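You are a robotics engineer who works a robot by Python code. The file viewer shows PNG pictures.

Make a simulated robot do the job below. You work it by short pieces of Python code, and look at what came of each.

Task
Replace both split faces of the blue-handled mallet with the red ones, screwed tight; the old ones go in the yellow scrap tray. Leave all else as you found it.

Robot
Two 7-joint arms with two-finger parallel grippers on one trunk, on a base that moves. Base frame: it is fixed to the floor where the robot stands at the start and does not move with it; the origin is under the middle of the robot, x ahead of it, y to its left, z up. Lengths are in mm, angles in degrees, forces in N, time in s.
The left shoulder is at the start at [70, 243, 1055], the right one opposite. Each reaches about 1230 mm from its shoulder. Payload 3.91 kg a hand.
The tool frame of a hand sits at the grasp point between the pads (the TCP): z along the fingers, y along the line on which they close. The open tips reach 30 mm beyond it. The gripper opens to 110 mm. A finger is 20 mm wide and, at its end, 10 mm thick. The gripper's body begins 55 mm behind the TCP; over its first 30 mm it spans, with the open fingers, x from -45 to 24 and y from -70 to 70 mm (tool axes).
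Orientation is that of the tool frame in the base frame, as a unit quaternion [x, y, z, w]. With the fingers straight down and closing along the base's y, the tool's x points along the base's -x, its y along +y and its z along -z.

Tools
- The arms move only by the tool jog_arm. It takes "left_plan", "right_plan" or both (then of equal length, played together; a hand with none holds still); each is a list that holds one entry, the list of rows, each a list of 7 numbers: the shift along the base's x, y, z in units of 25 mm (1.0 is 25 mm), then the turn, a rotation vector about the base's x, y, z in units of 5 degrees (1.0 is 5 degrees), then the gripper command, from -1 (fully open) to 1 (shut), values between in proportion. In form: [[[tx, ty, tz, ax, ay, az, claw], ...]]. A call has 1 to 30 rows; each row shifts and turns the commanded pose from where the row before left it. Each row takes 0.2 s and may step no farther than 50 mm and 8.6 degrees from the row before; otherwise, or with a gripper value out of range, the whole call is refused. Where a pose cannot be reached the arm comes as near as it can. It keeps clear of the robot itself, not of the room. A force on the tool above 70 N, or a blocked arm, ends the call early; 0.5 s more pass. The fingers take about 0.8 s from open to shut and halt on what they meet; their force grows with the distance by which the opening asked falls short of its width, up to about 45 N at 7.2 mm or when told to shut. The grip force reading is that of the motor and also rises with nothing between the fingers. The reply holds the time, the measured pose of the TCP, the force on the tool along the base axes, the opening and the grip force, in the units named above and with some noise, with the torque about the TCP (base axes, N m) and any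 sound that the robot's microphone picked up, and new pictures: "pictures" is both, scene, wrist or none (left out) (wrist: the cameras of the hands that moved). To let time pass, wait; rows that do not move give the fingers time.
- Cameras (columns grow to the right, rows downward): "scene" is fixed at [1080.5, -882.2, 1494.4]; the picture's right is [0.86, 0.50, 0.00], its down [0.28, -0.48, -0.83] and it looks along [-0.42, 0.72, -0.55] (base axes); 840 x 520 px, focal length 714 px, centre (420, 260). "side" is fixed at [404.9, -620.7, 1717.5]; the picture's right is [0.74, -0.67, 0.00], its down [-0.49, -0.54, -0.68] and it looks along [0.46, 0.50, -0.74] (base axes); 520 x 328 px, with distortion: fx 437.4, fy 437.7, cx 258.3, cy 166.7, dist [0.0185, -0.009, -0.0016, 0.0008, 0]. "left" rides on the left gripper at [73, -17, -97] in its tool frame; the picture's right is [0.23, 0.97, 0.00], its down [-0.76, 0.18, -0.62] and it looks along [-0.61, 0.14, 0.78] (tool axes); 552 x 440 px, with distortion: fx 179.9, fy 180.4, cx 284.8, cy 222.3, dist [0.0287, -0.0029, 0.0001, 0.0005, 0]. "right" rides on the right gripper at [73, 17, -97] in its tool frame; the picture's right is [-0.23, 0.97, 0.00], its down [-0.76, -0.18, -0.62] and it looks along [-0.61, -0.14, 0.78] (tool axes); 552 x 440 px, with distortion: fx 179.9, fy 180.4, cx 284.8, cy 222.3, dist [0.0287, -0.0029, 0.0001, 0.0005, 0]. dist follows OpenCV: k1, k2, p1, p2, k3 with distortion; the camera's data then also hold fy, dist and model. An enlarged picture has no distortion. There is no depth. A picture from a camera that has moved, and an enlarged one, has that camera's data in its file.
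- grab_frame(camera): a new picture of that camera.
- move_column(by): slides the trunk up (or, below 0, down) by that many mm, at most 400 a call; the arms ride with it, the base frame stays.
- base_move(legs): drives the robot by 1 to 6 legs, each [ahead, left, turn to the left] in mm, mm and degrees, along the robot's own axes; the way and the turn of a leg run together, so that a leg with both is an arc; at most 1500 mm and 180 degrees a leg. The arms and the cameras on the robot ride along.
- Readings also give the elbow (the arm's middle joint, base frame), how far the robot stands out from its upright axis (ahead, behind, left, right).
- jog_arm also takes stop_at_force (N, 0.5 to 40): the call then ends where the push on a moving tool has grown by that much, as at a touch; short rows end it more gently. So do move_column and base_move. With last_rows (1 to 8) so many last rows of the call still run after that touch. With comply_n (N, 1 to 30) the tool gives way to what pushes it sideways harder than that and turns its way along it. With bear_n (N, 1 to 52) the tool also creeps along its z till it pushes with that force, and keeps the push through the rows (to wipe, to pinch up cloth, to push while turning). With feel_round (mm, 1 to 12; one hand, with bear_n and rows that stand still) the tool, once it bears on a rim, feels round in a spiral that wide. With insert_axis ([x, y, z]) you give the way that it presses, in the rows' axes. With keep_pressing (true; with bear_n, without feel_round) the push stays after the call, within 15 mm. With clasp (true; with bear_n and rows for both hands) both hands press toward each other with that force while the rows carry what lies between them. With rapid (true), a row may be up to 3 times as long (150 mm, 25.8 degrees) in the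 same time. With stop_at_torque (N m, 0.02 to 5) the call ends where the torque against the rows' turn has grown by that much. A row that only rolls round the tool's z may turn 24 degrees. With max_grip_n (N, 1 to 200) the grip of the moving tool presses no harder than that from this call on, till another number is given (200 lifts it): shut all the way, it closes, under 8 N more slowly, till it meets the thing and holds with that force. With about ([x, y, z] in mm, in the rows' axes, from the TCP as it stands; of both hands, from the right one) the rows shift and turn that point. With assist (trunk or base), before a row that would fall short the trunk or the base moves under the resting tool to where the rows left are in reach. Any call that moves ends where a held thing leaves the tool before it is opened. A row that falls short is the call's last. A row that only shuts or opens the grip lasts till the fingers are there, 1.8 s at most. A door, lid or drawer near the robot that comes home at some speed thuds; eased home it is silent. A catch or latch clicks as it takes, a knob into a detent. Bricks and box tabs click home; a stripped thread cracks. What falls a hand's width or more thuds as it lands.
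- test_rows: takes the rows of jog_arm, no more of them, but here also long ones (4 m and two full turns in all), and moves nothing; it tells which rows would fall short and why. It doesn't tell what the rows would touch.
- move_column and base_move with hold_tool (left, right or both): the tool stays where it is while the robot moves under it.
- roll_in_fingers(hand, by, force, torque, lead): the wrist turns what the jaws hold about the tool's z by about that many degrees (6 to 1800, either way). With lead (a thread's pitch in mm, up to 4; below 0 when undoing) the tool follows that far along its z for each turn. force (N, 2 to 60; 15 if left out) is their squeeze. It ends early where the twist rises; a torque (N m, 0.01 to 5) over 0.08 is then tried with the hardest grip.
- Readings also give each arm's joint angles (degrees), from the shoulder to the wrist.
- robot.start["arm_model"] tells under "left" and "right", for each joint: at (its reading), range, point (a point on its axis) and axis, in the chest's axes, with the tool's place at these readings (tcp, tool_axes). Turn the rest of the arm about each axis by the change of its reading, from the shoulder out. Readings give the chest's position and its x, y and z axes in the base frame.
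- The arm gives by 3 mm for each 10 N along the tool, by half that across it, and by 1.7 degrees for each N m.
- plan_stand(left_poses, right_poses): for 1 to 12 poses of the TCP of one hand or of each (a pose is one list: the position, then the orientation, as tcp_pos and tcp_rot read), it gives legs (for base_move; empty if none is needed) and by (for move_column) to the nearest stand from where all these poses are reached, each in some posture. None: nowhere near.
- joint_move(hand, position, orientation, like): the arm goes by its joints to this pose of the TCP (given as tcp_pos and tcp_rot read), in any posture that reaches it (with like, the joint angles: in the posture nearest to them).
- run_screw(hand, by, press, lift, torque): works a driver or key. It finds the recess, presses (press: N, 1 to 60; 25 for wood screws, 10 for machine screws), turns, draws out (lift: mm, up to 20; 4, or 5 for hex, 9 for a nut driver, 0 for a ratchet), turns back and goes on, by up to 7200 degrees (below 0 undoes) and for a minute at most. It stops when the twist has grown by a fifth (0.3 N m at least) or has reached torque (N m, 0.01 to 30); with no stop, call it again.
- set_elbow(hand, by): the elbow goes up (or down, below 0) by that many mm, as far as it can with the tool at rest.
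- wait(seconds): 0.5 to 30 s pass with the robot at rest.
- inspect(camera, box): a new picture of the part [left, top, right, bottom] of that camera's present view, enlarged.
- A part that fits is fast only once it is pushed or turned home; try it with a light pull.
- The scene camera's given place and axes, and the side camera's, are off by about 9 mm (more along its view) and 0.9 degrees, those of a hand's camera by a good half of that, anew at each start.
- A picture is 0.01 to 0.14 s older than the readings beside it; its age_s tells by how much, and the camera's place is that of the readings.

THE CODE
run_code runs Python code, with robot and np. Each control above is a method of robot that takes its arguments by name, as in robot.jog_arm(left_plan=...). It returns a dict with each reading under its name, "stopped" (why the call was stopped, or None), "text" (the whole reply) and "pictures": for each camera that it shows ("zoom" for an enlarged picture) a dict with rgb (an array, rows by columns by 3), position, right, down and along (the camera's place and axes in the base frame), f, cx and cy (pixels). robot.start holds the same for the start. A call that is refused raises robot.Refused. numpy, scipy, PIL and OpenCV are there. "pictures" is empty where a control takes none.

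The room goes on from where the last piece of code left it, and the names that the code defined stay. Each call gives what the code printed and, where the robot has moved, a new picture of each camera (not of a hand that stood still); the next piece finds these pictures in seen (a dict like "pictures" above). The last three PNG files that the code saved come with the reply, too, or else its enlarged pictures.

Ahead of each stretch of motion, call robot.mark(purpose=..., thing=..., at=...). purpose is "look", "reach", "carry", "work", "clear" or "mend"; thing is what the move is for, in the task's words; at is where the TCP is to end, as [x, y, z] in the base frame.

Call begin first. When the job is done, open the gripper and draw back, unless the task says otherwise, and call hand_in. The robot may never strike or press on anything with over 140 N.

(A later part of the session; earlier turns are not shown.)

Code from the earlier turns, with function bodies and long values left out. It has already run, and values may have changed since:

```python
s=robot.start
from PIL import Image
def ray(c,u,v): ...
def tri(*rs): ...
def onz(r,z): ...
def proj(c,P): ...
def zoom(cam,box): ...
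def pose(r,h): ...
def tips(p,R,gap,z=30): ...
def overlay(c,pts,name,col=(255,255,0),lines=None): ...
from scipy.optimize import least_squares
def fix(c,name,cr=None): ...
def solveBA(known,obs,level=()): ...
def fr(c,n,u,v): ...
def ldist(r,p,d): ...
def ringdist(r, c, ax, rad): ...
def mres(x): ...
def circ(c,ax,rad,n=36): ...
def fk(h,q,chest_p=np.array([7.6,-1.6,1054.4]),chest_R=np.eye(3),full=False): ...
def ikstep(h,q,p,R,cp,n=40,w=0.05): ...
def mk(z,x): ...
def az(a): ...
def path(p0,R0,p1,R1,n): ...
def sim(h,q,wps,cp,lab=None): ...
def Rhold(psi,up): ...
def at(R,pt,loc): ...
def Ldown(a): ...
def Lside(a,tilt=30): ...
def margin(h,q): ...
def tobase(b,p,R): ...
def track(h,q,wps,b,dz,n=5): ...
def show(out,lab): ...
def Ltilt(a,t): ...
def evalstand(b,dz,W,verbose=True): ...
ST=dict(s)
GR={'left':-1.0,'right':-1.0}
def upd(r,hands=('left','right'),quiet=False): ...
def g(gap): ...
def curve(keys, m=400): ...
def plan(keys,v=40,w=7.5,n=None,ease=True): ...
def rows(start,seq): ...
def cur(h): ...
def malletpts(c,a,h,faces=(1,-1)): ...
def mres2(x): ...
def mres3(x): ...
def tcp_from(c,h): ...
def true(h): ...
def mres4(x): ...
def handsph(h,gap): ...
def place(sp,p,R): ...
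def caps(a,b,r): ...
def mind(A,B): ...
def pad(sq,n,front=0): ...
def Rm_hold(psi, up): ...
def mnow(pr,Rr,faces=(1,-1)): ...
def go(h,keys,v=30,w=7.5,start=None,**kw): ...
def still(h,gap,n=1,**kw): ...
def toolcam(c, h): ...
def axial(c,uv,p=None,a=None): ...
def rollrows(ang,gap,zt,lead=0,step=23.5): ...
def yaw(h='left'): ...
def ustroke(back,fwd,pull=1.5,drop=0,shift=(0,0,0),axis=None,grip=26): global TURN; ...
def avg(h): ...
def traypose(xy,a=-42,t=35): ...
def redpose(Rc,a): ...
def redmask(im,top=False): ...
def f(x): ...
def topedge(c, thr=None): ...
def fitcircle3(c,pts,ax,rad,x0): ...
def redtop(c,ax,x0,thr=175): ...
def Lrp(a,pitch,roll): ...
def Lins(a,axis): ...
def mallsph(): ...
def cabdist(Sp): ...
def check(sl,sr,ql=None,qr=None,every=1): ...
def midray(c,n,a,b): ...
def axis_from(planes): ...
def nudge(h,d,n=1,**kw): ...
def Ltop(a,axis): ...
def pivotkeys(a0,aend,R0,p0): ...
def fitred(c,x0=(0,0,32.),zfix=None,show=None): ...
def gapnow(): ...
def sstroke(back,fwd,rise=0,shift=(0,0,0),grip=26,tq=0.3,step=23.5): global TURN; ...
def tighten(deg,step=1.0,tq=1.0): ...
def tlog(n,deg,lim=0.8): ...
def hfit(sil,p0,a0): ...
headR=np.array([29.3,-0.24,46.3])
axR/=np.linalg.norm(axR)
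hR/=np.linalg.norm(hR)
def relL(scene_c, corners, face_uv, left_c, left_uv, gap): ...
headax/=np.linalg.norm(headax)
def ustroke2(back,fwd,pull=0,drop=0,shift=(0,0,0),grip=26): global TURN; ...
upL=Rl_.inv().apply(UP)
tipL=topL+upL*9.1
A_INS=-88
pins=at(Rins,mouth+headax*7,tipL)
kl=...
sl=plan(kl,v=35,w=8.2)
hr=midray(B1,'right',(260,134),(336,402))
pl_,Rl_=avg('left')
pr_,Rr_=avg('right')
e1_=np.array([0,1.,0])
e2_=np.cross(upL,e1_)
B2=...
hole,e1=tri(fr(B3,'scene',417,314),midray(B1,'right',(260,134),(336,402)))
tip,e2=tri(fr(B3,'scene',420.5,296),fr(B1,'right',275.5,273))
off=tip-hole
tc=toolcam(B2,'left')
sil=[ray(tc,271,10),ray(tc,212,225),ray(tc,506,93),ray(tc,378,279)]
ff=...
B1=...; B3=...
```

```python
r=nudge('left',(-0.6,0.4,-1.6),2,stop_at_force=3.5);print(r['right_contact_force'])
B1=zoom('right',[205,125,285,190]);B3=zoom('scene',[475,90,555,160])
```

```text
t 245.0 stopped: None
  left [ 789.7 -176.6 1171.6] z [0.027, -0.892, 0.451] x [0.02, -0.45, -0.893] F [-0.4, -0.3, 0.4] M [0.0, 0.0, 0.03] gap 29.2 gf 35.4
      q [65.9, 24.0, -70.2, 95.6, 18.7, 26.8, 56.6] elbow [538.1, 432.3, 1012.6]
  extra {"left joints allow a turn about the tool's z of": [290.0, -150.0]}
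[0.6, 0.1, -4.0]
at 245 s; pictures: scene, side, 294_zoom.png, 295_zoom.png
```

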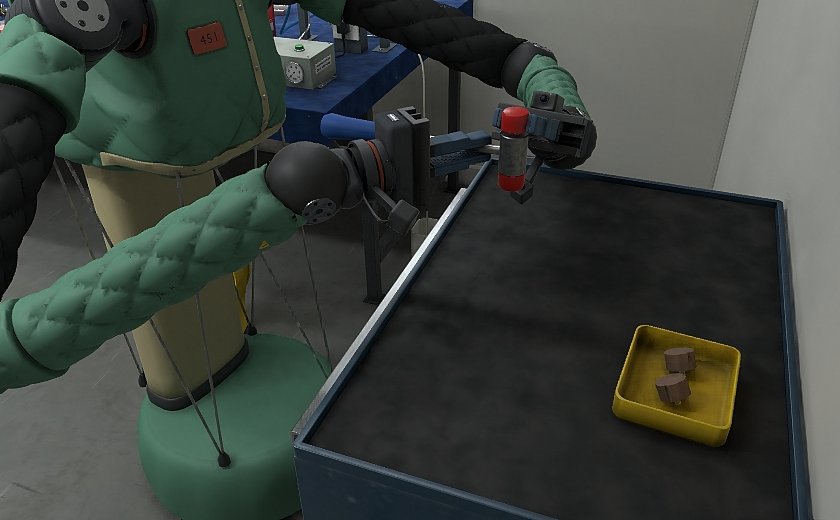

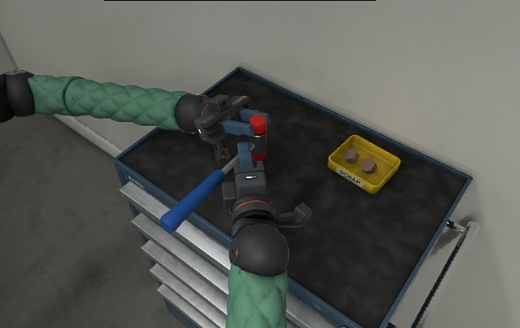

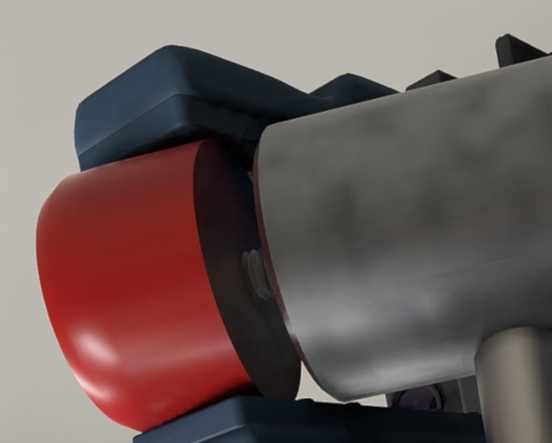

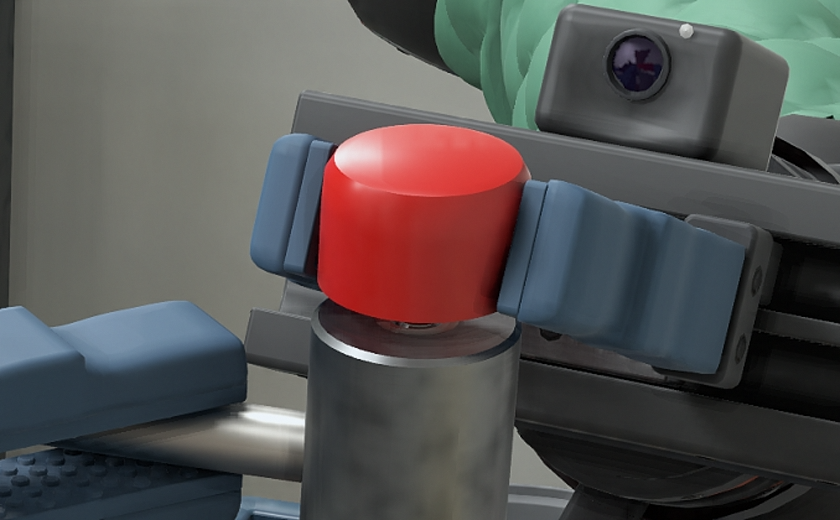

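```python
robot.mark(purpose='clear',thing='second red face, set in the hole',at=list(ST['left_tcp_pos']))
r=upd(robot.jog_arm(left_plan=[[[0,0,0,0,0,0,g(33)],[0,0,0,0,0,0,g(43)]]]));GR['left']=g(43)
B1=zoom('right',[205,125,285,190]);B3=zoom('scene',[475,90,555,160])
pl_,Rl_=avg('left');pr_,Rr_=avg('right')
m1=pl_+Rl_.apply(tipL)+headax*3.2;m2=pr_+Rr_.apply(headR-axR*23.4);print(m1,m2)
mouth=(m1+m2)/2;fc=mouth+headax*14.5
def pivotkeys(a0,aend,R0,p0):
    ks=[(p0,R0,43)]
    for pitch,da,lift,zz,gp in((20,-2,8,48,50),(0,-10,9,56,60),(-30,-18,8,56,60),(-62,-20,6,56,60)):
        R=Lrp(a0+da,pitch,-179.9);ks.append((at(R,fc+[0,0,lift],[0,0,zz]),R,gp))
    R=Ltop(aend,headax);ks.append((mouth+headax*63,R,56));ks.append((mouth+headax*38,R,48))
    return ks
kl=pivotkeys(A_INS,76,Rl_,pl_)
sl=plan(kl,v=14,w=7);print(len(sl));FACES=[-1,1]
ql,qr=check(sl,[(pr_,Rr_,0)]*len(sl),every=2)
tr=robot.test_rows(left_plan=[rows(kl[0],sl)])['text'];print(tr)
Image.fromarray(B1['rgb']).save('o1.png');Image.fromarray(B3['rgb']).save('o2.png')
```

```text
t 245.8 stopped: None
  left [ 790.  -176.2 1171.6] z [0.028, -0.892, 0.451] x [0.016, -0.45, -0.893] F [0.6, 0.4, -0.2] M [-0.02, 0.0, -0.03] gap 43.1 gf 0.1
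      q [66.0, 24.1, -70.2, 95.6, 18.8, 26.8, 56.8] elbow [539.2, 432.8, 1014.4]
  right [ 739.  -220.9 1145.9] z [0.568, 0.823, 0.001] x [0.823, -0.568, -0.005] F [-0.8, -1.0, -4.8] M [-0.03, -0.3, 0.01] gap 10.2 gf 45.1
      q [32.0, 54.1, -24.4, 122.3, 92.2, -27.2, -110.5] elbow [273.1, -673.6, 949.3]
  extra {'left_mean force': [-0.26, 0.21, -0.2], 'right_mean force': [0.2, -0.09, -4.78], "left joints allow a turn about the tool's z of": [290.0, -150.0]}
[ 790.56 -198.67 1169.94] [ 789.15 -199.71 1169.43]
21
0 h-h 17 Lh-mal 6 Larm-R 138 | table L 76 R 114 mal 139 Larm 51 Rarm 123 | mal-Rarm 83 err 0 0 [67, 26, -72, 96, 19, 26, 59] [31, 54, -24, 123, 92, -27, -110] [ 553.  441. 1020.]
2 h-h 29 Lh-mal 19 Larm-R 169 | table L 97 R 114 mal 139 Larm 111 Rarm 123 | mal-Rarm 83 err 0 0 [79, 30, -83, 97, 16, 28, 69] [31, 54, -24, 123, 92, -27, -110] [ 564.  476. 1116.]
4 h-h 39 Lh-mal 26 Larm-R 180 | table L 130 R 114 mal 139 Larm 170 Rarm 123 | mal-Rarm 83 err 0 0 [93, 30, -96, 94, 11, 34, 80] [31, 54, -24, 123, 92, -27, -110] [ 571.  476. 1225.]
6 h-h 46 Lh-mal 28 Larm-R 184 | table L 169 R 114 mal 139 Larm 226 Rarm 123 | mal-Rarm 83 err 0 0 [104, 27, -106, 91, 5, 39, 90] [31, 54, -24, 123, 92, -27, -110] [ 568.  452. 1317.]
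8 h-h 52 Lh-mal 30 Larm-R 187 | table L 211 R 114 mal 139 Larm 280 Rarm 123 | mal-Rarm 83 err 0 0 [114, 22, -114, 88, -1, 46, 97] [31, 54, -24, 123, 92, -27, -110] [ 559.  413. 1394.]
10 h-h 56 Lh-mal 32 Larm-R 190 | table L 243 R 114 mal 139 Larm 329 Rarm 123 | mal-Rarm 83 err 0 0 [121, 17, -121, 85, -6, 51, 104] [31, 54, -24, 123, 92, -27, -110] [ 542.  367. 1458.]
12 h-h 59 Lh-mal 34 Larm-R 192 | table L 249 R 114 mal 139 Larm 371 Rarm 123 | mal-Rarm 83 err 0 0 [127, 11, -126, 83, -12, 55, 109] [31, 54, -24, 123, 92, -27, -110] [ 521.  312. 1511.]
14 h-h 57 Lh-mal 32 Larm-R 190 | table L 249 R 114 mal 139 Larm 396 Rarm 123 | mal-Rarm 83 err 0 0 [132, 4, -131, 80, -17, 60, 115] [31, 54, -24, 123, 92, -27, -110] [ 498.  252. 1548.]
16 h-h 50 Lh-mal 27 Larm-R 184 | table L 246 R 114 mal 139 Larm 406 Rarm 123 | mal-Rarm 83 err 0 0 [136, -3, -135, 78, -22, 64, 121] [31, 54, -24, 123, 92, -27, -110] [ 473.  185. 1571.]
18 h-h 35 Lh-mal 16 Larm-R 170 | table L 233 R 114 mal 139 Larm 395 Rarm 123 | mal-Rarm 83 err 0 0 [137, -8, -137, 77, -25, 67, 125] [31, 54, -24, 123, 92, -27, -110] [ 462.  144. 1575.]
20 h-h 20 Lh-mal 7 Larm-R 154 | table L 217 R 114 mal 139 Larm 379 Rarm 123 | mal-Rarm 83 err 0 0 [136, -7, -137, 78, -27, 66, 126] [31, 54, -24, 123, 92, -27, -110] [ 469.  146. 1568.]
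every row is in reach
at 246 s; pictures: scene, left, side, o1.png, o2.png
```

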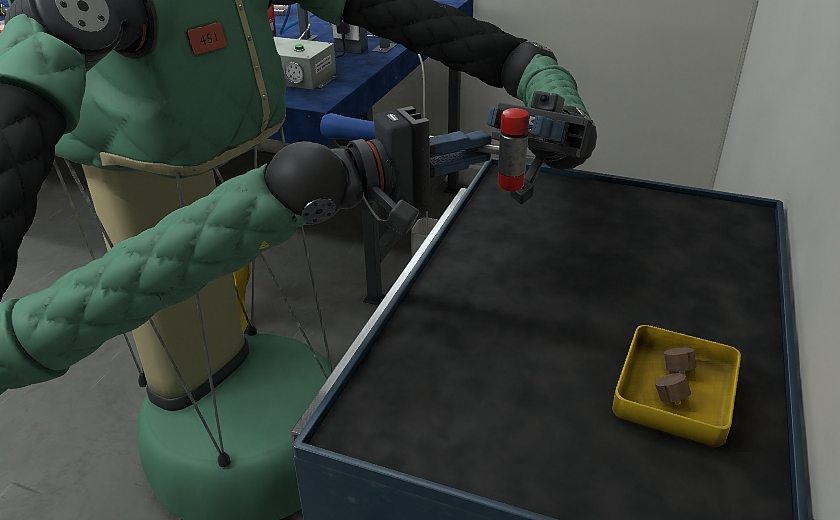

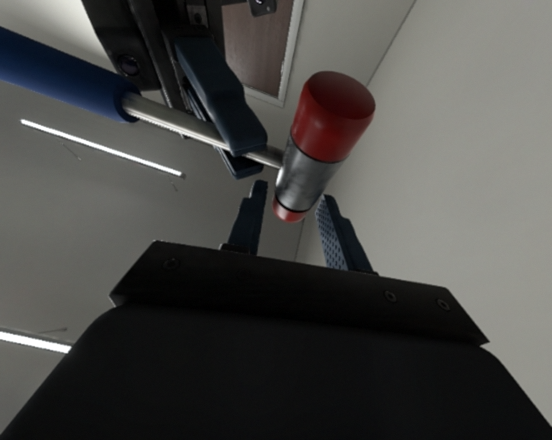

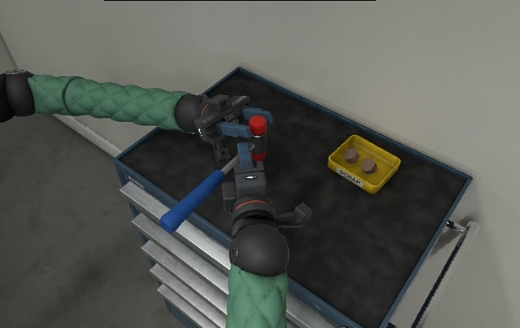

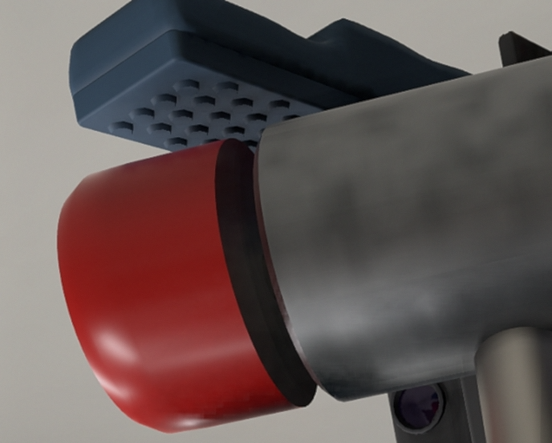

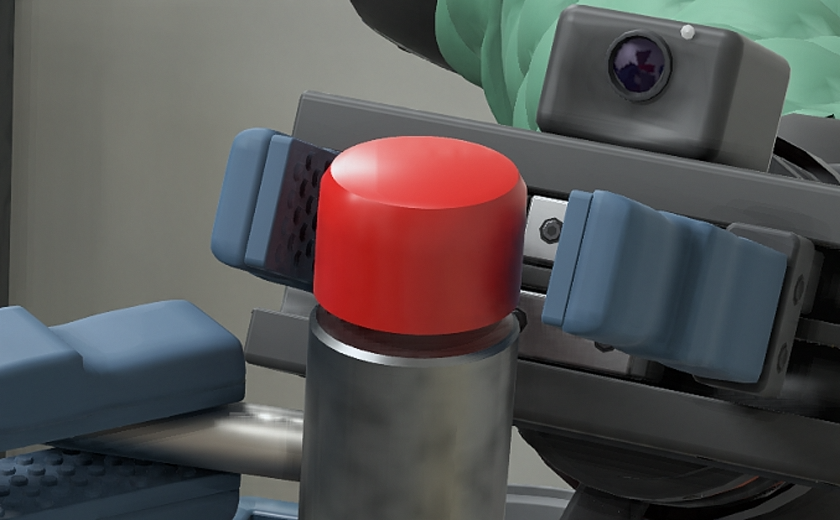

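```python
robot.mark(purpose='reach',thing='second red face, from above',at=kl[-1][0].tolist())
r=upd(robot.jog_arm(left_plan=[rows(kl[0],sl)]));GR['left']=g(48)
B1=zoom('right',[200,120,300,200]);B2=zoom('left',[235,140,355,250]);B3=zoom('scene',[475,90,555,160])
xf=fitred(B2,show='o1.png');print(xf)
pl_,Rl_=avg('left');pr_,Rr_=avg('right')
print('by hands: face base in L',Rl_.inv().apply(pr_+Rr_.apply(headR-axR*27.5)-pl_))
T=tips(pl_,Rl_,48);print({k:proj(toolcam(B1,'right'),Rr_.inv().apply(v-pr_))[0].round(0).tolist() for k,v in T.items() if k[2]=='in'})
Image.fromarray(B1['rgb']).save('o2.png');Image.fromarray(B3['rgb']).save('o3.png')
```

```text
t 250.7 stopped: None
  left [ 790.4 -198.8 1209.2] z [0.003, 0.002, -1.0] x [0.241, 0.97, 0.003] F [-0.1, 0.6, -0.1] M [0.01, 0.03, -0.06] gap 48.1 gf 0.0
      q [132.3, -3.0, -129.4, 78.3, -36.4, 68.9, 131.1] elbow [484.6, 183.3, 1554.7]
  right [ 739.6 -220.7 1145.6] z [0.568, 0.823, 0.001] x [0.823, -0.568, -0.005] F [-0.7, 0.2, -5.1] M [0.03, -0.27, 0.0] gap 10.2 gf 44.9
      q [32.3, 54.0, -24.8, 122.3, 91.6, -27.3, -109.9] elbow [273.9, -672.0, 948.7]
  extra {"left joints allow a turn about the tool's z of": [320.0, -50.0]}
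(array([ 2.26, -0.11, 34.65]), np.float64(1.3470612322870332))
by hands: face base in L [-0.35  0.47 36.61]
{(1, 1, 'in'): [175.0, 99.0], (-1, 1, 'in'): [121.0, 80.0], (1, -1, 'in'): [264.0, 414.0], (-1, -1, 'in'): [226.0, 438.0]}
at 251 s; pictures: scene, left, side, o1.png, o2.png, o3.png
```

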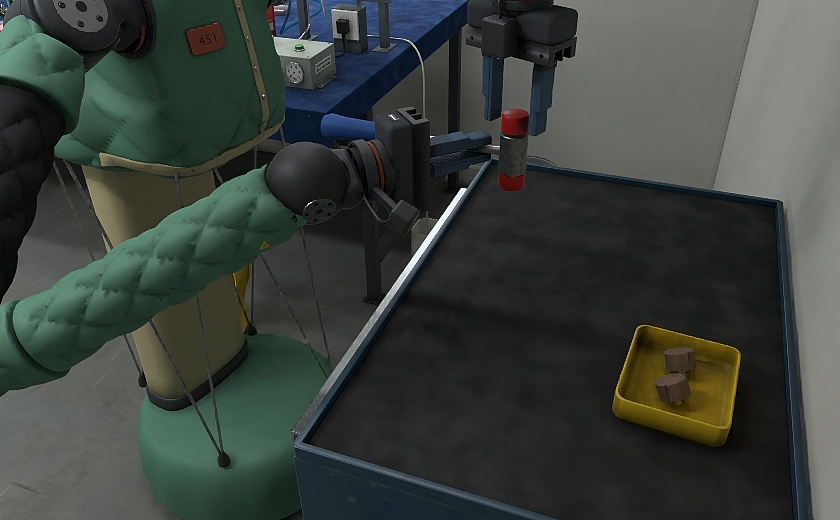

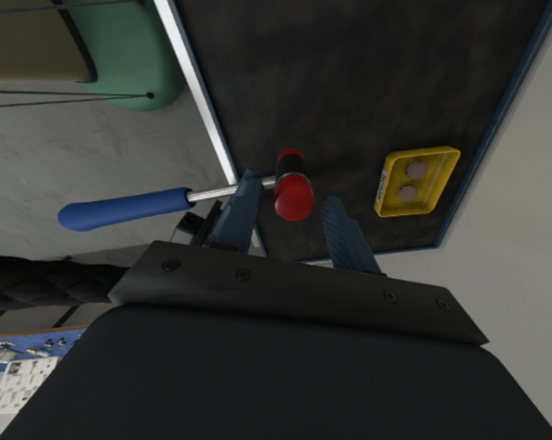

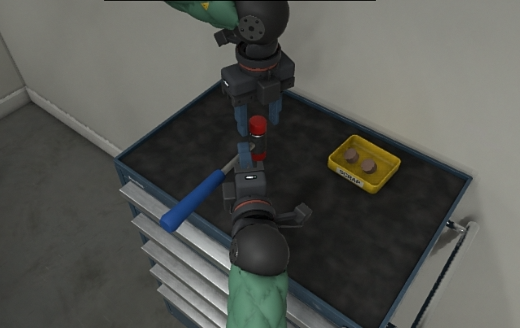

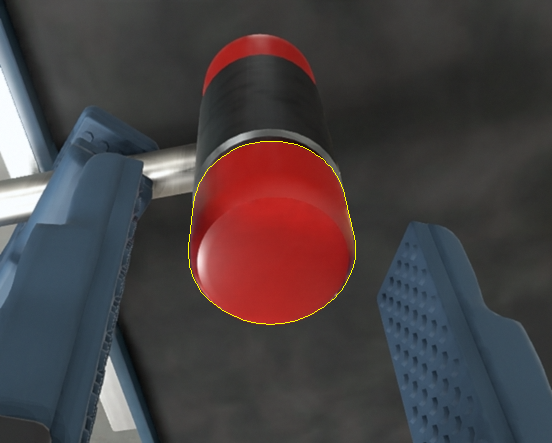

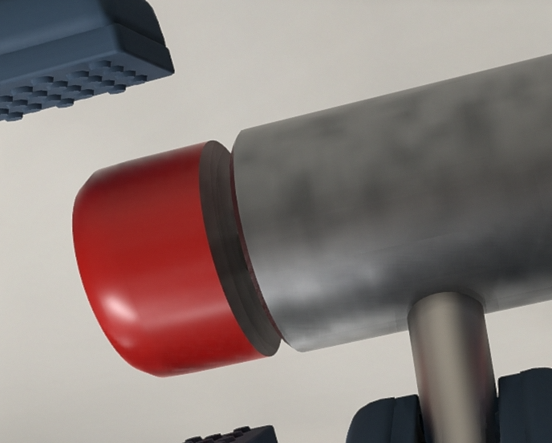

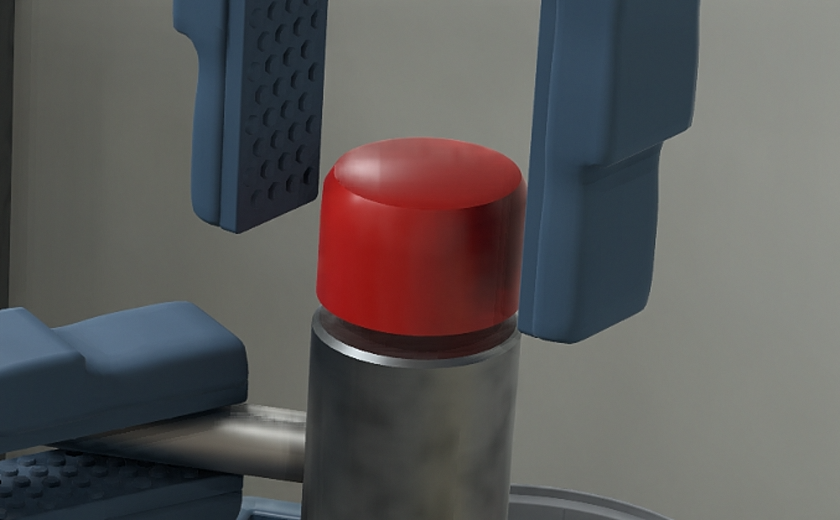

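```python
cs=fix(B3,'scene');T=tips(pl_,Rl_,49.5)
print({k:proj(cs,v)[0].round(0).tolist() for k,v in T.items() if k[2]=='in'})
ks=sorted([k for k in T if k[2]=='in'],key=lambda k:proj(cs,T[k])[0][0])
print(relL(B3,{ks[0]:(236,234),ks[1]:(318,196),ks[2]:(520,332)},(428,173),B2,(273,259),49.5))
for z in(34,35,36,37): print(z,fitred(B2,zfix=z))
```

```text
{(1, 1, 'in'): [590.0, 278.0], (-1, 1, 'in'): [508.0, 318.0], (1, -1, 'in'): [332.0, 190.0], (-1, -1, 'in'): [248.0, 228.0]}
(array([ 0.01, -1.49, -0.85]), array([ 2.53, -0.01, 16.72]), [0.1, 0.1])
34 (array([ 2.7 , -0.09, 32.  ]), np.float64(1.2307966688406187))
35 (array([ 2.05, -0.04, 32.  ]), np.float64(1.3414493276467723))
36 (array([ 1.71,  0.09, 32.  ]), np.float64(1.5448201204893077))
37 (array([ 0.5 ,  0.48, 32.  ]), np.float64(1.2766332619529113))
at 251 s; pictures: none, as the robot has not moved
```

```python
zt=-headax
robot.mark(purpose='work',thing='screw in the second red face',at=(pl_+zt*7).tolist())
d=Rl_.apply([1.9,0,2.7])/25
upd(robot.jog_arm(left_plan=[[[*map(float,d),0,0,0,g(38)],[0,0,0,0,0,0,g(26)]]]),['left']);GR['left']=g(26)
F=np.array(ST['left_contact_force'])
if np.linalg.norm(F)<6:
    rw=[[*map(float,zt*1.2/25),0,0,0,g(26)]]+rollrows(60,26,zt,1.0,step=12)+rollrows(235,26,zt,1.0)+[[0,0,0,0,0,0,g(26)]]*2
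    r=upd(robot.jog_arm(left_plan=[rw],stop_at_torque=0.3));TURN=295
B1=zoom('right',[200,120,300,200]);B2=zoom('left',[235,140,355,250]);B3=zoom('scene',[475,90,555,160])
```

```text
t 251.6 stopped: None
  left [ 790.2 -199.6 1205.5] z [0.005, 0.004, -1.0] x [0.244, 0.97, 0.005] F [1.2, 0.6, 2.7] M [-0.04, 0.17, -0.02] gap 29.6 gf 22.5
      q [132.3, -3.1, -129.5, 78.6, -36.6, 68.7, 131.2] elbow [484.6, 183.3, 1554.7]
  extra {"left joints allow a turn about the tool's z of": [320.0, -50.0]}
t 255.2 stopped: None
  left [ 791.7 -200.3 1204.5] z [0.008, -0.003, -1.0] x [-0.775, 0.631, -0.008] F [2.4, 0.7, 4.4] M [-0.1, 0.2, 0.01] gap 29.6 gf 22.0
      q [106.8, 6.8, -91.9, 78.7, -74.4, 92.7, -147.1] elbow [588.5, 269.4, 1367.9]
  right [ 739.  -220.6 1144.4] z [0.57, 0.822, -0.003] x [0.822, -0.57, -0.008] F [-2.4, 0.4, -9.1] M [0.04, -0.34, -0.01] gap 10.2 gf 45.2
      q [32.1, 54.1, -24.6, 122.4, 91.9, -27.3, -110.0] elbow [274.5, -673.0, 950.7]
  extra {'left_mean force': [2.72, 0.43, 5.08], 'right_mean force': [-3.03, -0.57, -10.11], "left joints allow a turn about the tool's z of": [20.0, -350.0]}
at 255 s; pictures: scene, left, side, 313_zoom.png, 314_zoom.png, 315_zoom.png
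```

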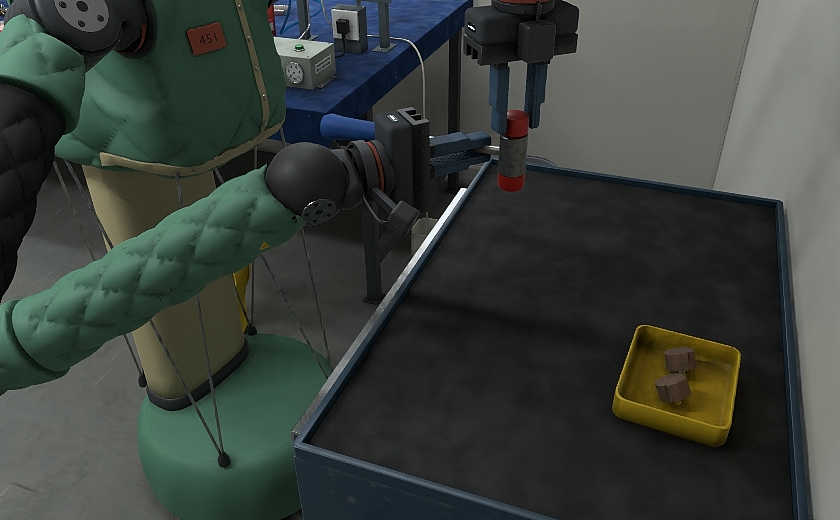

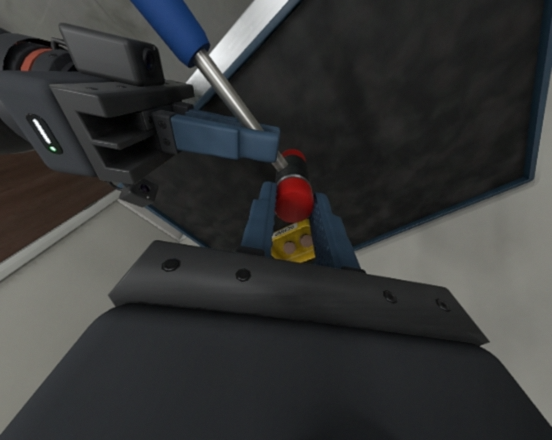

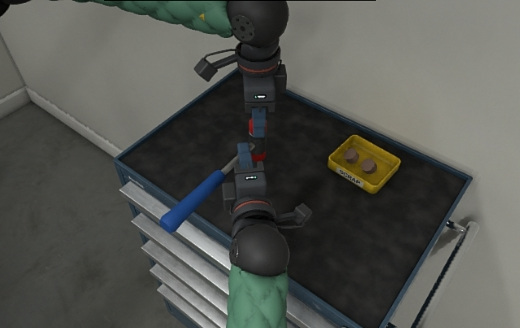

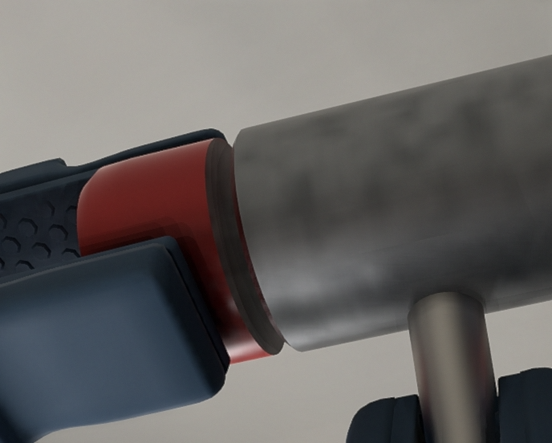

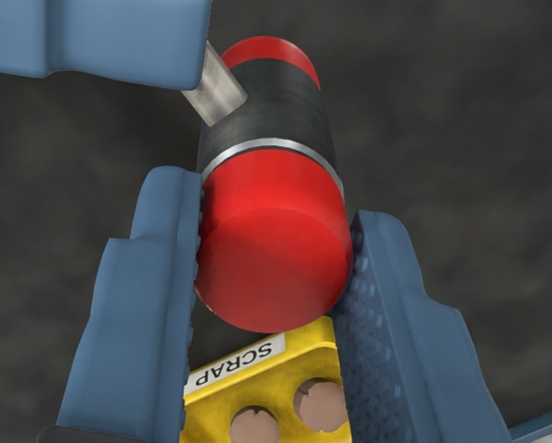

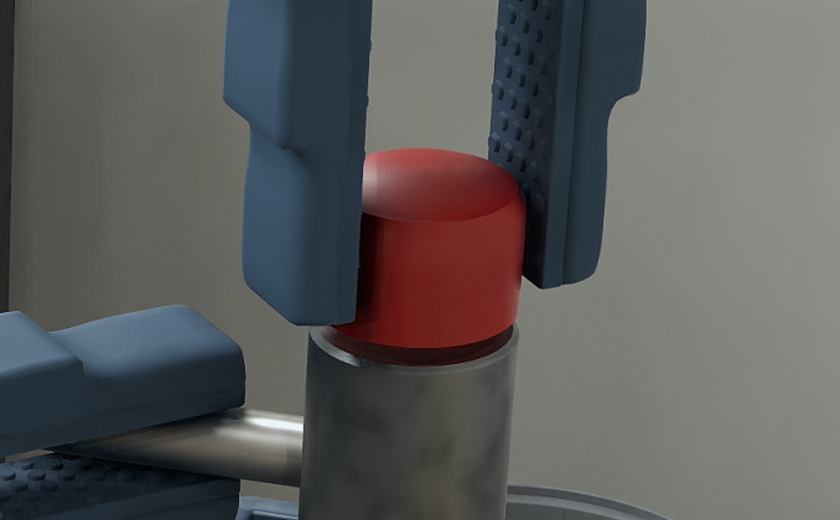

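```python
def sstroke2(back,fwd,rise=0,shift=(0,0,0),grip=26,tq=0.3):
    global TURN
    rw=[[0,0,0,0,0,0,g(43)]]
    bk=rollrows(-back,43,zt,step=23.9)
    for x in bk: x[:3]=[float(v) for v in (-zt*rise+np.array(shift))/25/len(bk)]
    rw+=bk+[[0,0,0,0,0,0,g(grip)]]+rollrows(fwd,grip,zt,1.0,23.9)+[[0,0,0,0,0,0,g(grip)]]*2
    r=upd(robot.jog_arm(left_plan=[rw[:30]],stop_at_torque=tq),quiet=True);GR['left']=g(grip);TURN+=fwd
    print('t',r['t'],'turns %.2f'%(TURN/360),r['stopped'],'L',r['left_tcp_pos'],'R',r['right_tcp_pos'],'F',r.get('left_mean force',r['left_contact_force']),'M',r['left_moment'],'gap',r['left_finger_gap'],'J7',r['left_joint angles'][6],[(k,r[k]) for k in r if k not in s and 'mean' not in k and 'allow' not in k and k!='pictures'])
    return r
sh=np.array([0.4,0.1,0]);rise=1.3
for i in range(3):
    r=sstroke2(300,300,rise=rise,shift=sh)
    F=np.array(r.get('left_mean force',r['left_contact_force']))
    sh=np.r_[F[:2],0]*0.1;rise=float(np.clip(F[2]*0.3,-0.3,0.6))
    if r['stopped'] or np.hypot(F[0],F[1])>6: break
B1=zoom('right',[200,120,300,200]);B2=zoom('left',[235,140,355,250]);B3=zoom('scene',[475,90,555,160])
print(fitred(B2))
```

```text
t 262.4 turns 1.65 None L [791.1, -199.1, 1203.2] R [740.0, -220.4, 1145.5] F [0.91, -0.37, 0.92] M [-0.02, 0.22, -0.01] gap 29.7 J7 -147.0 []
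t 269.8 turns 2.49 None L [790.3, -198.2, 1201.3] R [738.9, -221.0, 1143.8] F [0.87, 0.57, 2.14] M [0.03, 0.05, 0.01] gap 29.6 J7 -146.8 []
t 277.0 turns 3.32 None L [791.9, -198.1, 1199.4] R [740.4, -220.6, 1145.0] F [-0.35, 0.85, 1.38] M [0.01, 0.09, 0.0] gap 29.5 J7 -146.9 []
(array([-0.17,  0.12, 30.99]), np.float64(0.7962016063276188))
at 277 s; pictures: scene, left, side, 320_zoom.png, 321_zoom.png, 322_zoom.png
```

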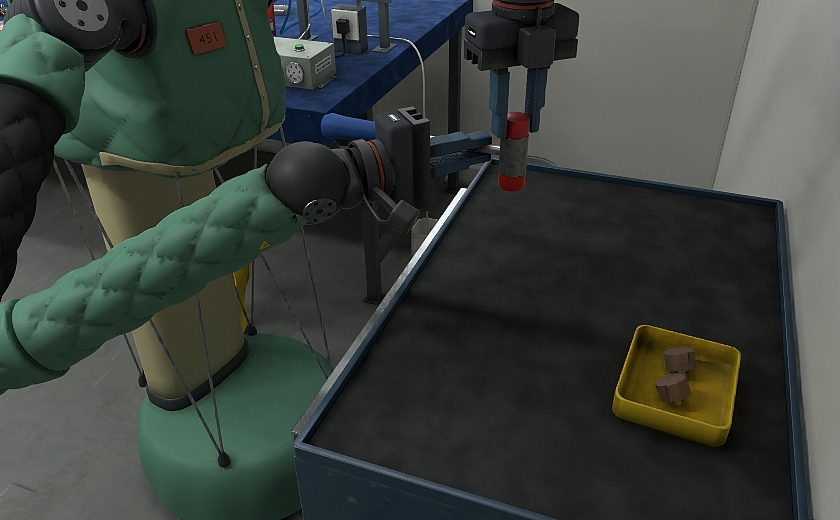

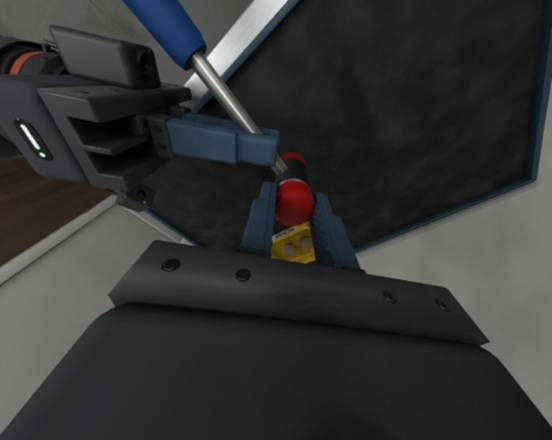

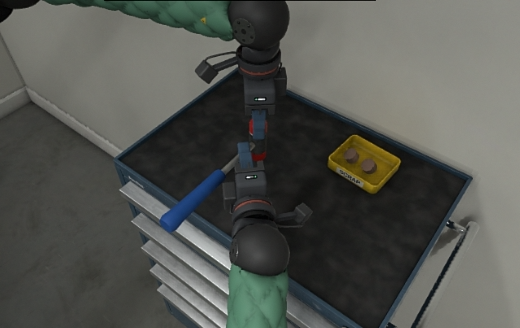

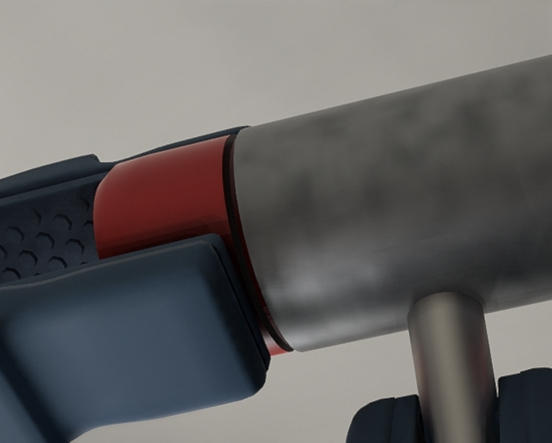

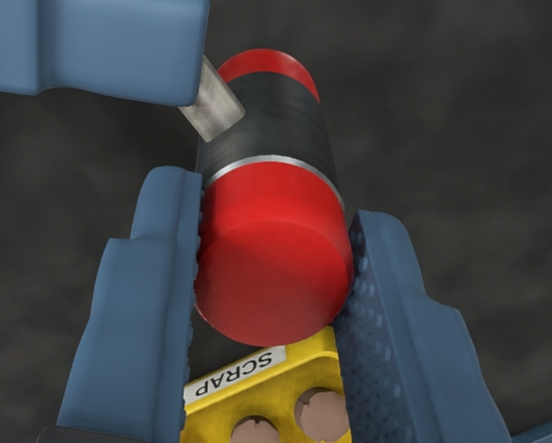

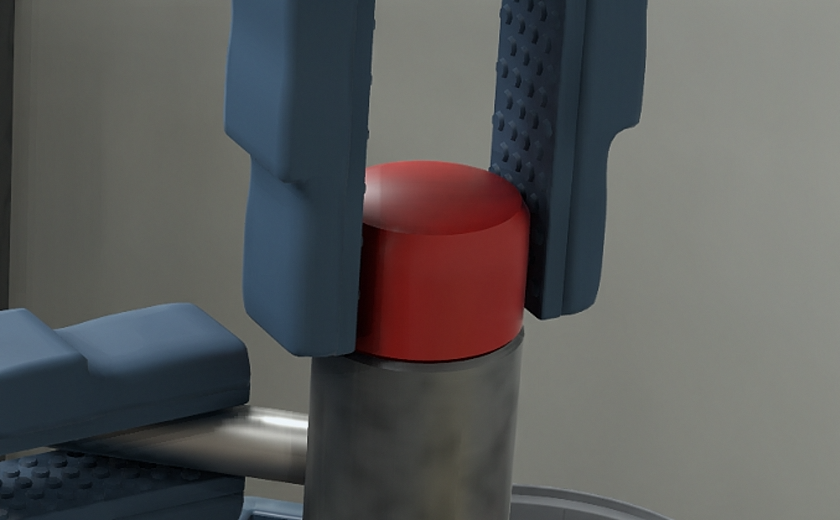

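```python
bk=rollrows(-260,43,zt,step=23.9)
for x in bk: x[:3]=[float(v) for v in headax*2.6/25/len(bk)]
rw=[[0,0,0,0,0,0,g(43)]]+bk+[[0,0,0,0,0,0,1]]+rollrows(140,0,zt,1.0,23.5)+rollrows(48,0,zt,1.0,12)
r=upd(robot.jog_arm(left_plan=[rw],stop_at_torque=0.3));GR['left']=1;TURN+=188
robot.mark(purpose='work',thing='tighten the second red face',at=list(ST['left_tcp_pos']))
def tstep(deg):
    global TURN
    r=upd(robot.jog_arm(left_plan=[rollrows(deg,0,zt,0,step=deg/2+0.01)]),quiet=True);TURN+=deg
    print('t',r['t'],TURN,'yaw %.1f'%yaw(),'Ryaw %.1f'%yaw('right'),'M',r['left_moment'],'F',r['left_contact_force'],'gap',r['left_finger_gap'],r['stopped'],[(k,r[k]) for k in r if k not in s and 'mean' not in k and 'allow' not in k and k!='pictures'])
    return r['left_moment'][2]
M=r['left_moment'][2];best=M
for i in range(14):
    if M>0.7 or M<best-0.12: break
    M=tstep(16 if M<0.1 else 10 if M<0.3 else 5);best=max(best,M)
B1=zoom('right',[200,120,300,200]);B2=zoom('left',[235,140,355,250]);B3=zoom('scene',[475,90,555,160])
```

```text
t 283.2 stopped: None
  left [ 790.  -200.8 1201.4] z [-0.006, 0.013, -1.0] x [-0.84, -0.543, -0.002] F [1.7, 2.2, 1.1] M [0.07, 0.36, 0.0] gap 29.1 gf 45.4
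      q [109.7, 6.2, -96.3, 78.2, -70.4, 90.5, -76.1] elbow [579.7, 263.3, 1387.7]
  right [ 738.6 -220.9 1146. ] z [0.573, 0.819, 0.001] x [0.819, -0.573, -0.002] F [-2.7, -1.6, -5.0] M [-0.02, -0.64, -0.04] gap 10.2 gf 44.5
      q [32.2, 54.2, -24.6, 122.5, 91.4, -27.1, -109.9] elbow [274.3, -671.7, 952.3]
  extra {"left joints allow a turn about the tool's z of": [90.0, -280.0]}
t 284.0 1399 yaw -163.0 Ryaw -35.2 M [0.19, 0.17, 0.01] F [0.9, 3.1, -0.2] gap 29.1 None []
t 284.8 1415 yaw -178.7 Ryaw -35.1 M [0.18, 0.12, 0.08] F [1.9, 1.7, -0.6] gap 29.1 None []
t 285.7 1431 yaw 165.5 Ryaw -35.4 M [0.12, 0.12, 0.24] F [0.1, 2.7, 0.2] gap 29.1 None []
t 286.7 1441 yaw 155.9 Ryaw -35.7 M [-0.03, -0.04, 0.56] F [1.8, -0.1, -0.2] gap 29.1 None []
t 287.6 1446 yaw 150.9 Ryaw -35.8 M [-0.14, 0.07, 0.58] F [-0.2, -1.8, -0.3] gap 29.0 None []
t 288.4 1451 yaw 146.4 Ryaw -35.8 M [-0.1, -0.06, 0.74] F [2.0, -2.8, 1.3] gap 29.0 None []
at 288 s; pictures: scene, left, side, 331_zoom.png, 332_zoom.png, 333_zoom.png
```

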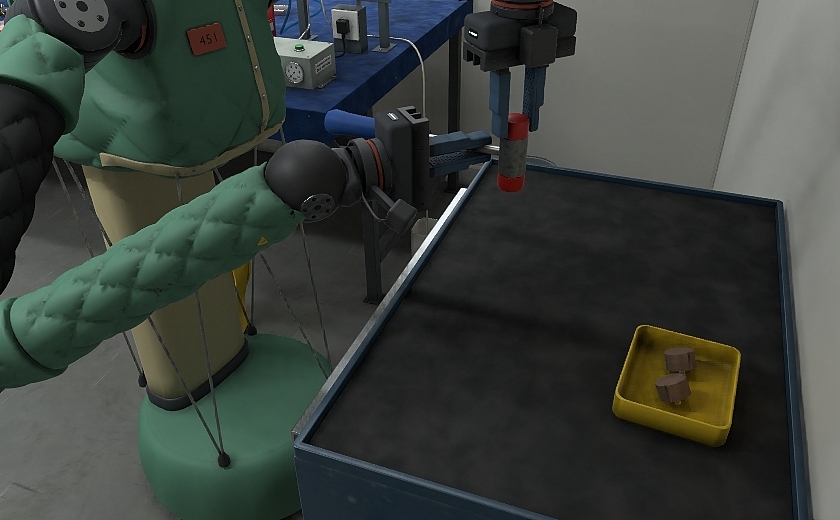

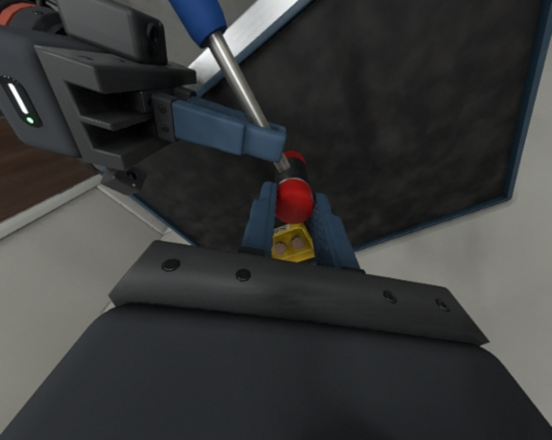

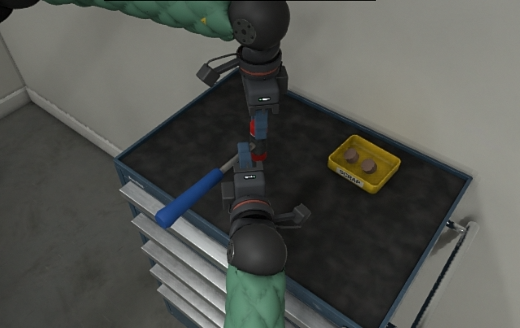

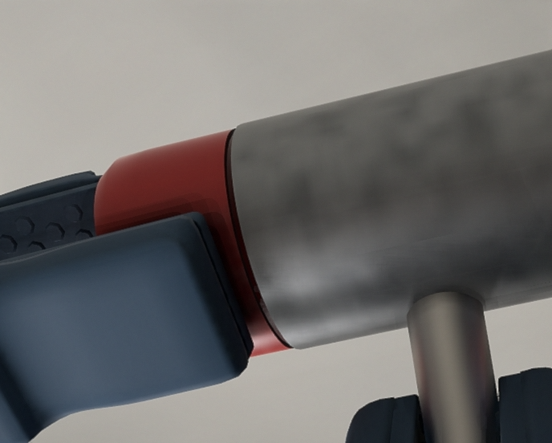

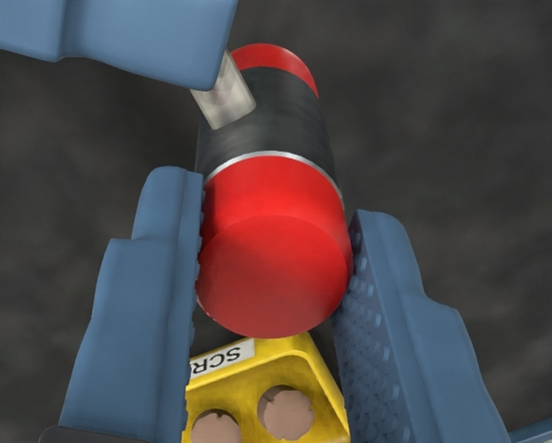

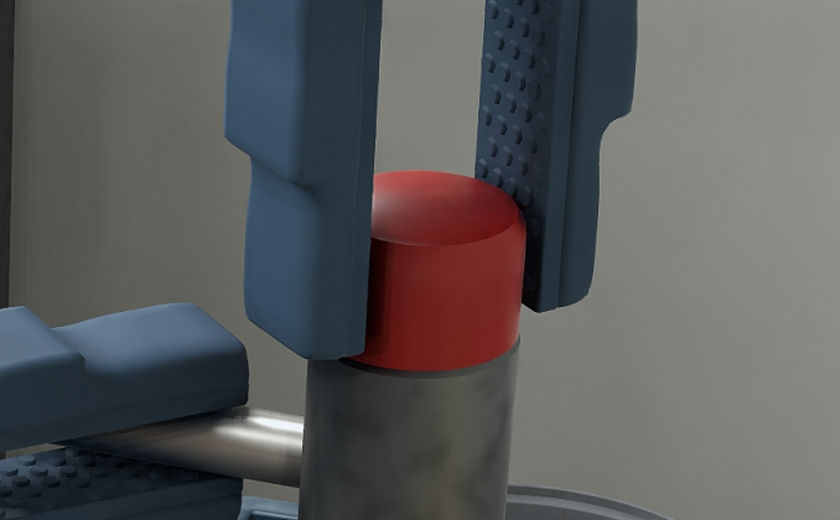

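```python
M=tstep(4)
if M<0.8: M=tstep(3)
B1=zoom('right',[200,120,300,200]);B3=zoom('scene',[310,90,560,210])
```

```text
t 289.1 1455 yaw 142.8 Ryaw -35.6 M [-0.3, -0.12, 0.82] F [2.1, -4.6, 1.0] gap 29.0 None []
at 289 s; pictures: scene, left, side, 336_zoom.png, 337_zoom.png
```

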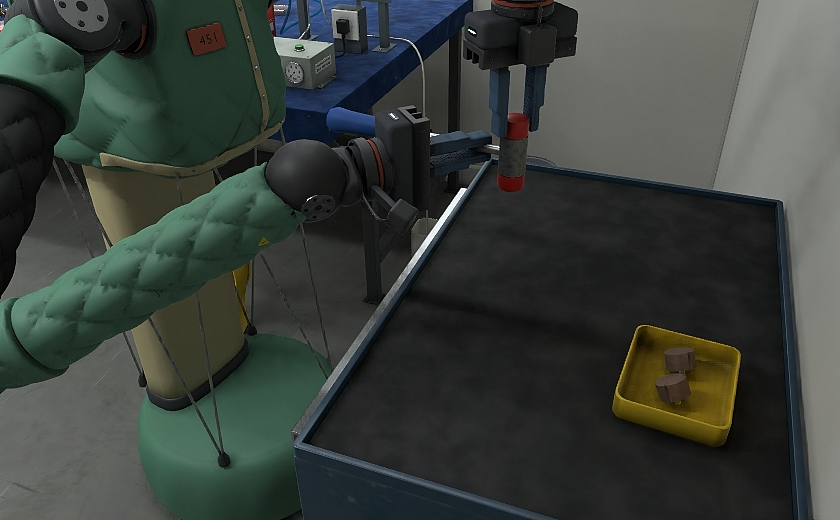

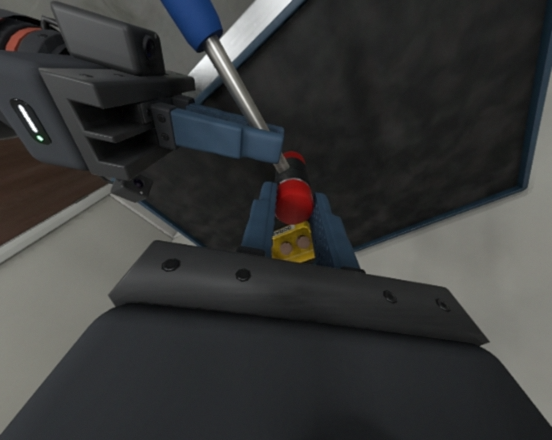

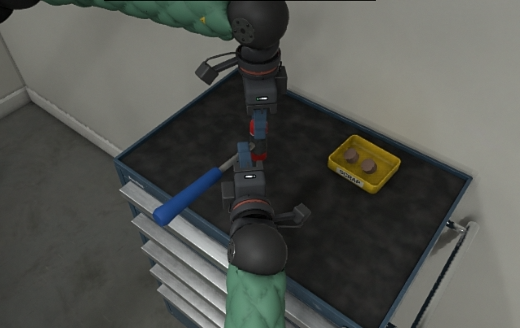

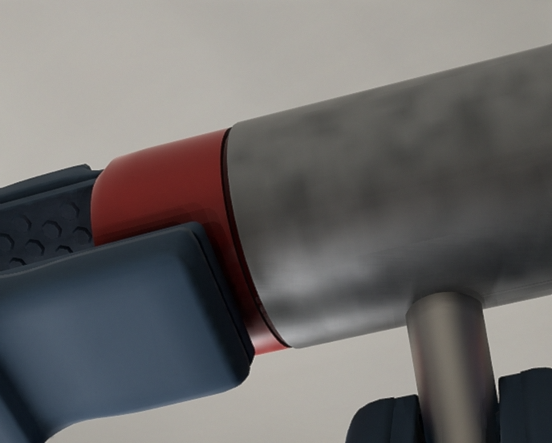

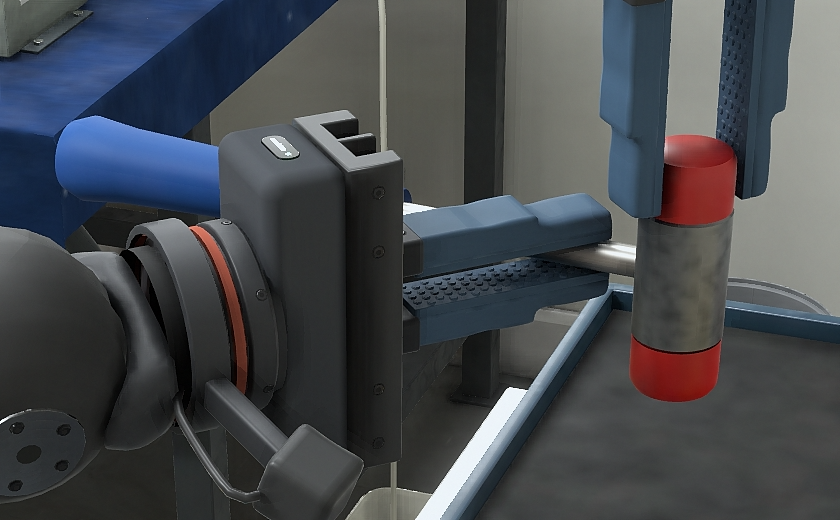

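```python
robot.mark(purpose='clear',thing='second red face, tight',at=(np.array(ST['left_tcp_pos'])+[0,120,90]).tolist())
r=upd(robot.jog_arm(left_plan=[[[0,0,0,0,0,0,g(52)]]]));GR['left']=g(52)
A7=zoom('right',[205,105,355,225]);B4=zoom('side',[145,110,305,235]);B2=zoom('left',[120,0,360,240])
pr_,Rr_=avg('right');pl_,Rl_=avg('left')
overlay(toolcam(A7,'right'),malletpts(headR,axR,hR),'o1.png')
pp=np.array([headR+hR*t for t in list(np.arange(0,235,10))+[237.5]])
overlay(fix(B4,'side'),pr_+Rr_.apply(pp),'o2.png')
overlay(toolcam(B2,'left'),Rl_.inv().apply(pr_+Rr_.apply(pp)-pl_),'o3.png')
```

```text
t 290.7 stopped: None
  left [ 790.7 -200.2 1201.6] z [0.009, -0.005, -1.0] x [-0.801, 0.598, -0.01] F [0.3, -0.2, -1.3] M [-0.03, -0.01, 0.01] gap 52.0 gf 0.0
      q [105.6, 6.8, -90.5, 78.9, -75.9, 93.5, -144.1] elbow [591.7, 271.7, 1352.8]
  right [ 738.6 -220.7 1145.3] z [0.568, 0.823, -0.0] x [0.823, -0.568, -0.01] F [-0.7, -0.2, -4.9] M [-0.03, -0.24, 0.0] gap 10.2 gf 45.2
      q [32.4, 54.1, -24.7, 122.4, 91.9, -27.5, -109.8] elbow [273.9, -675.0, 947.1]
  extra {'left_mean force': [0.53, 0.09, -0.17], 'right_mean force': [-0.54, -0.16, -4.9], "left joints allow a turn about the tool's z of": [20.0, -350.0]}
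at 291 s; pictures: scene, left, side, o1.png, o2.png, o3.png
```

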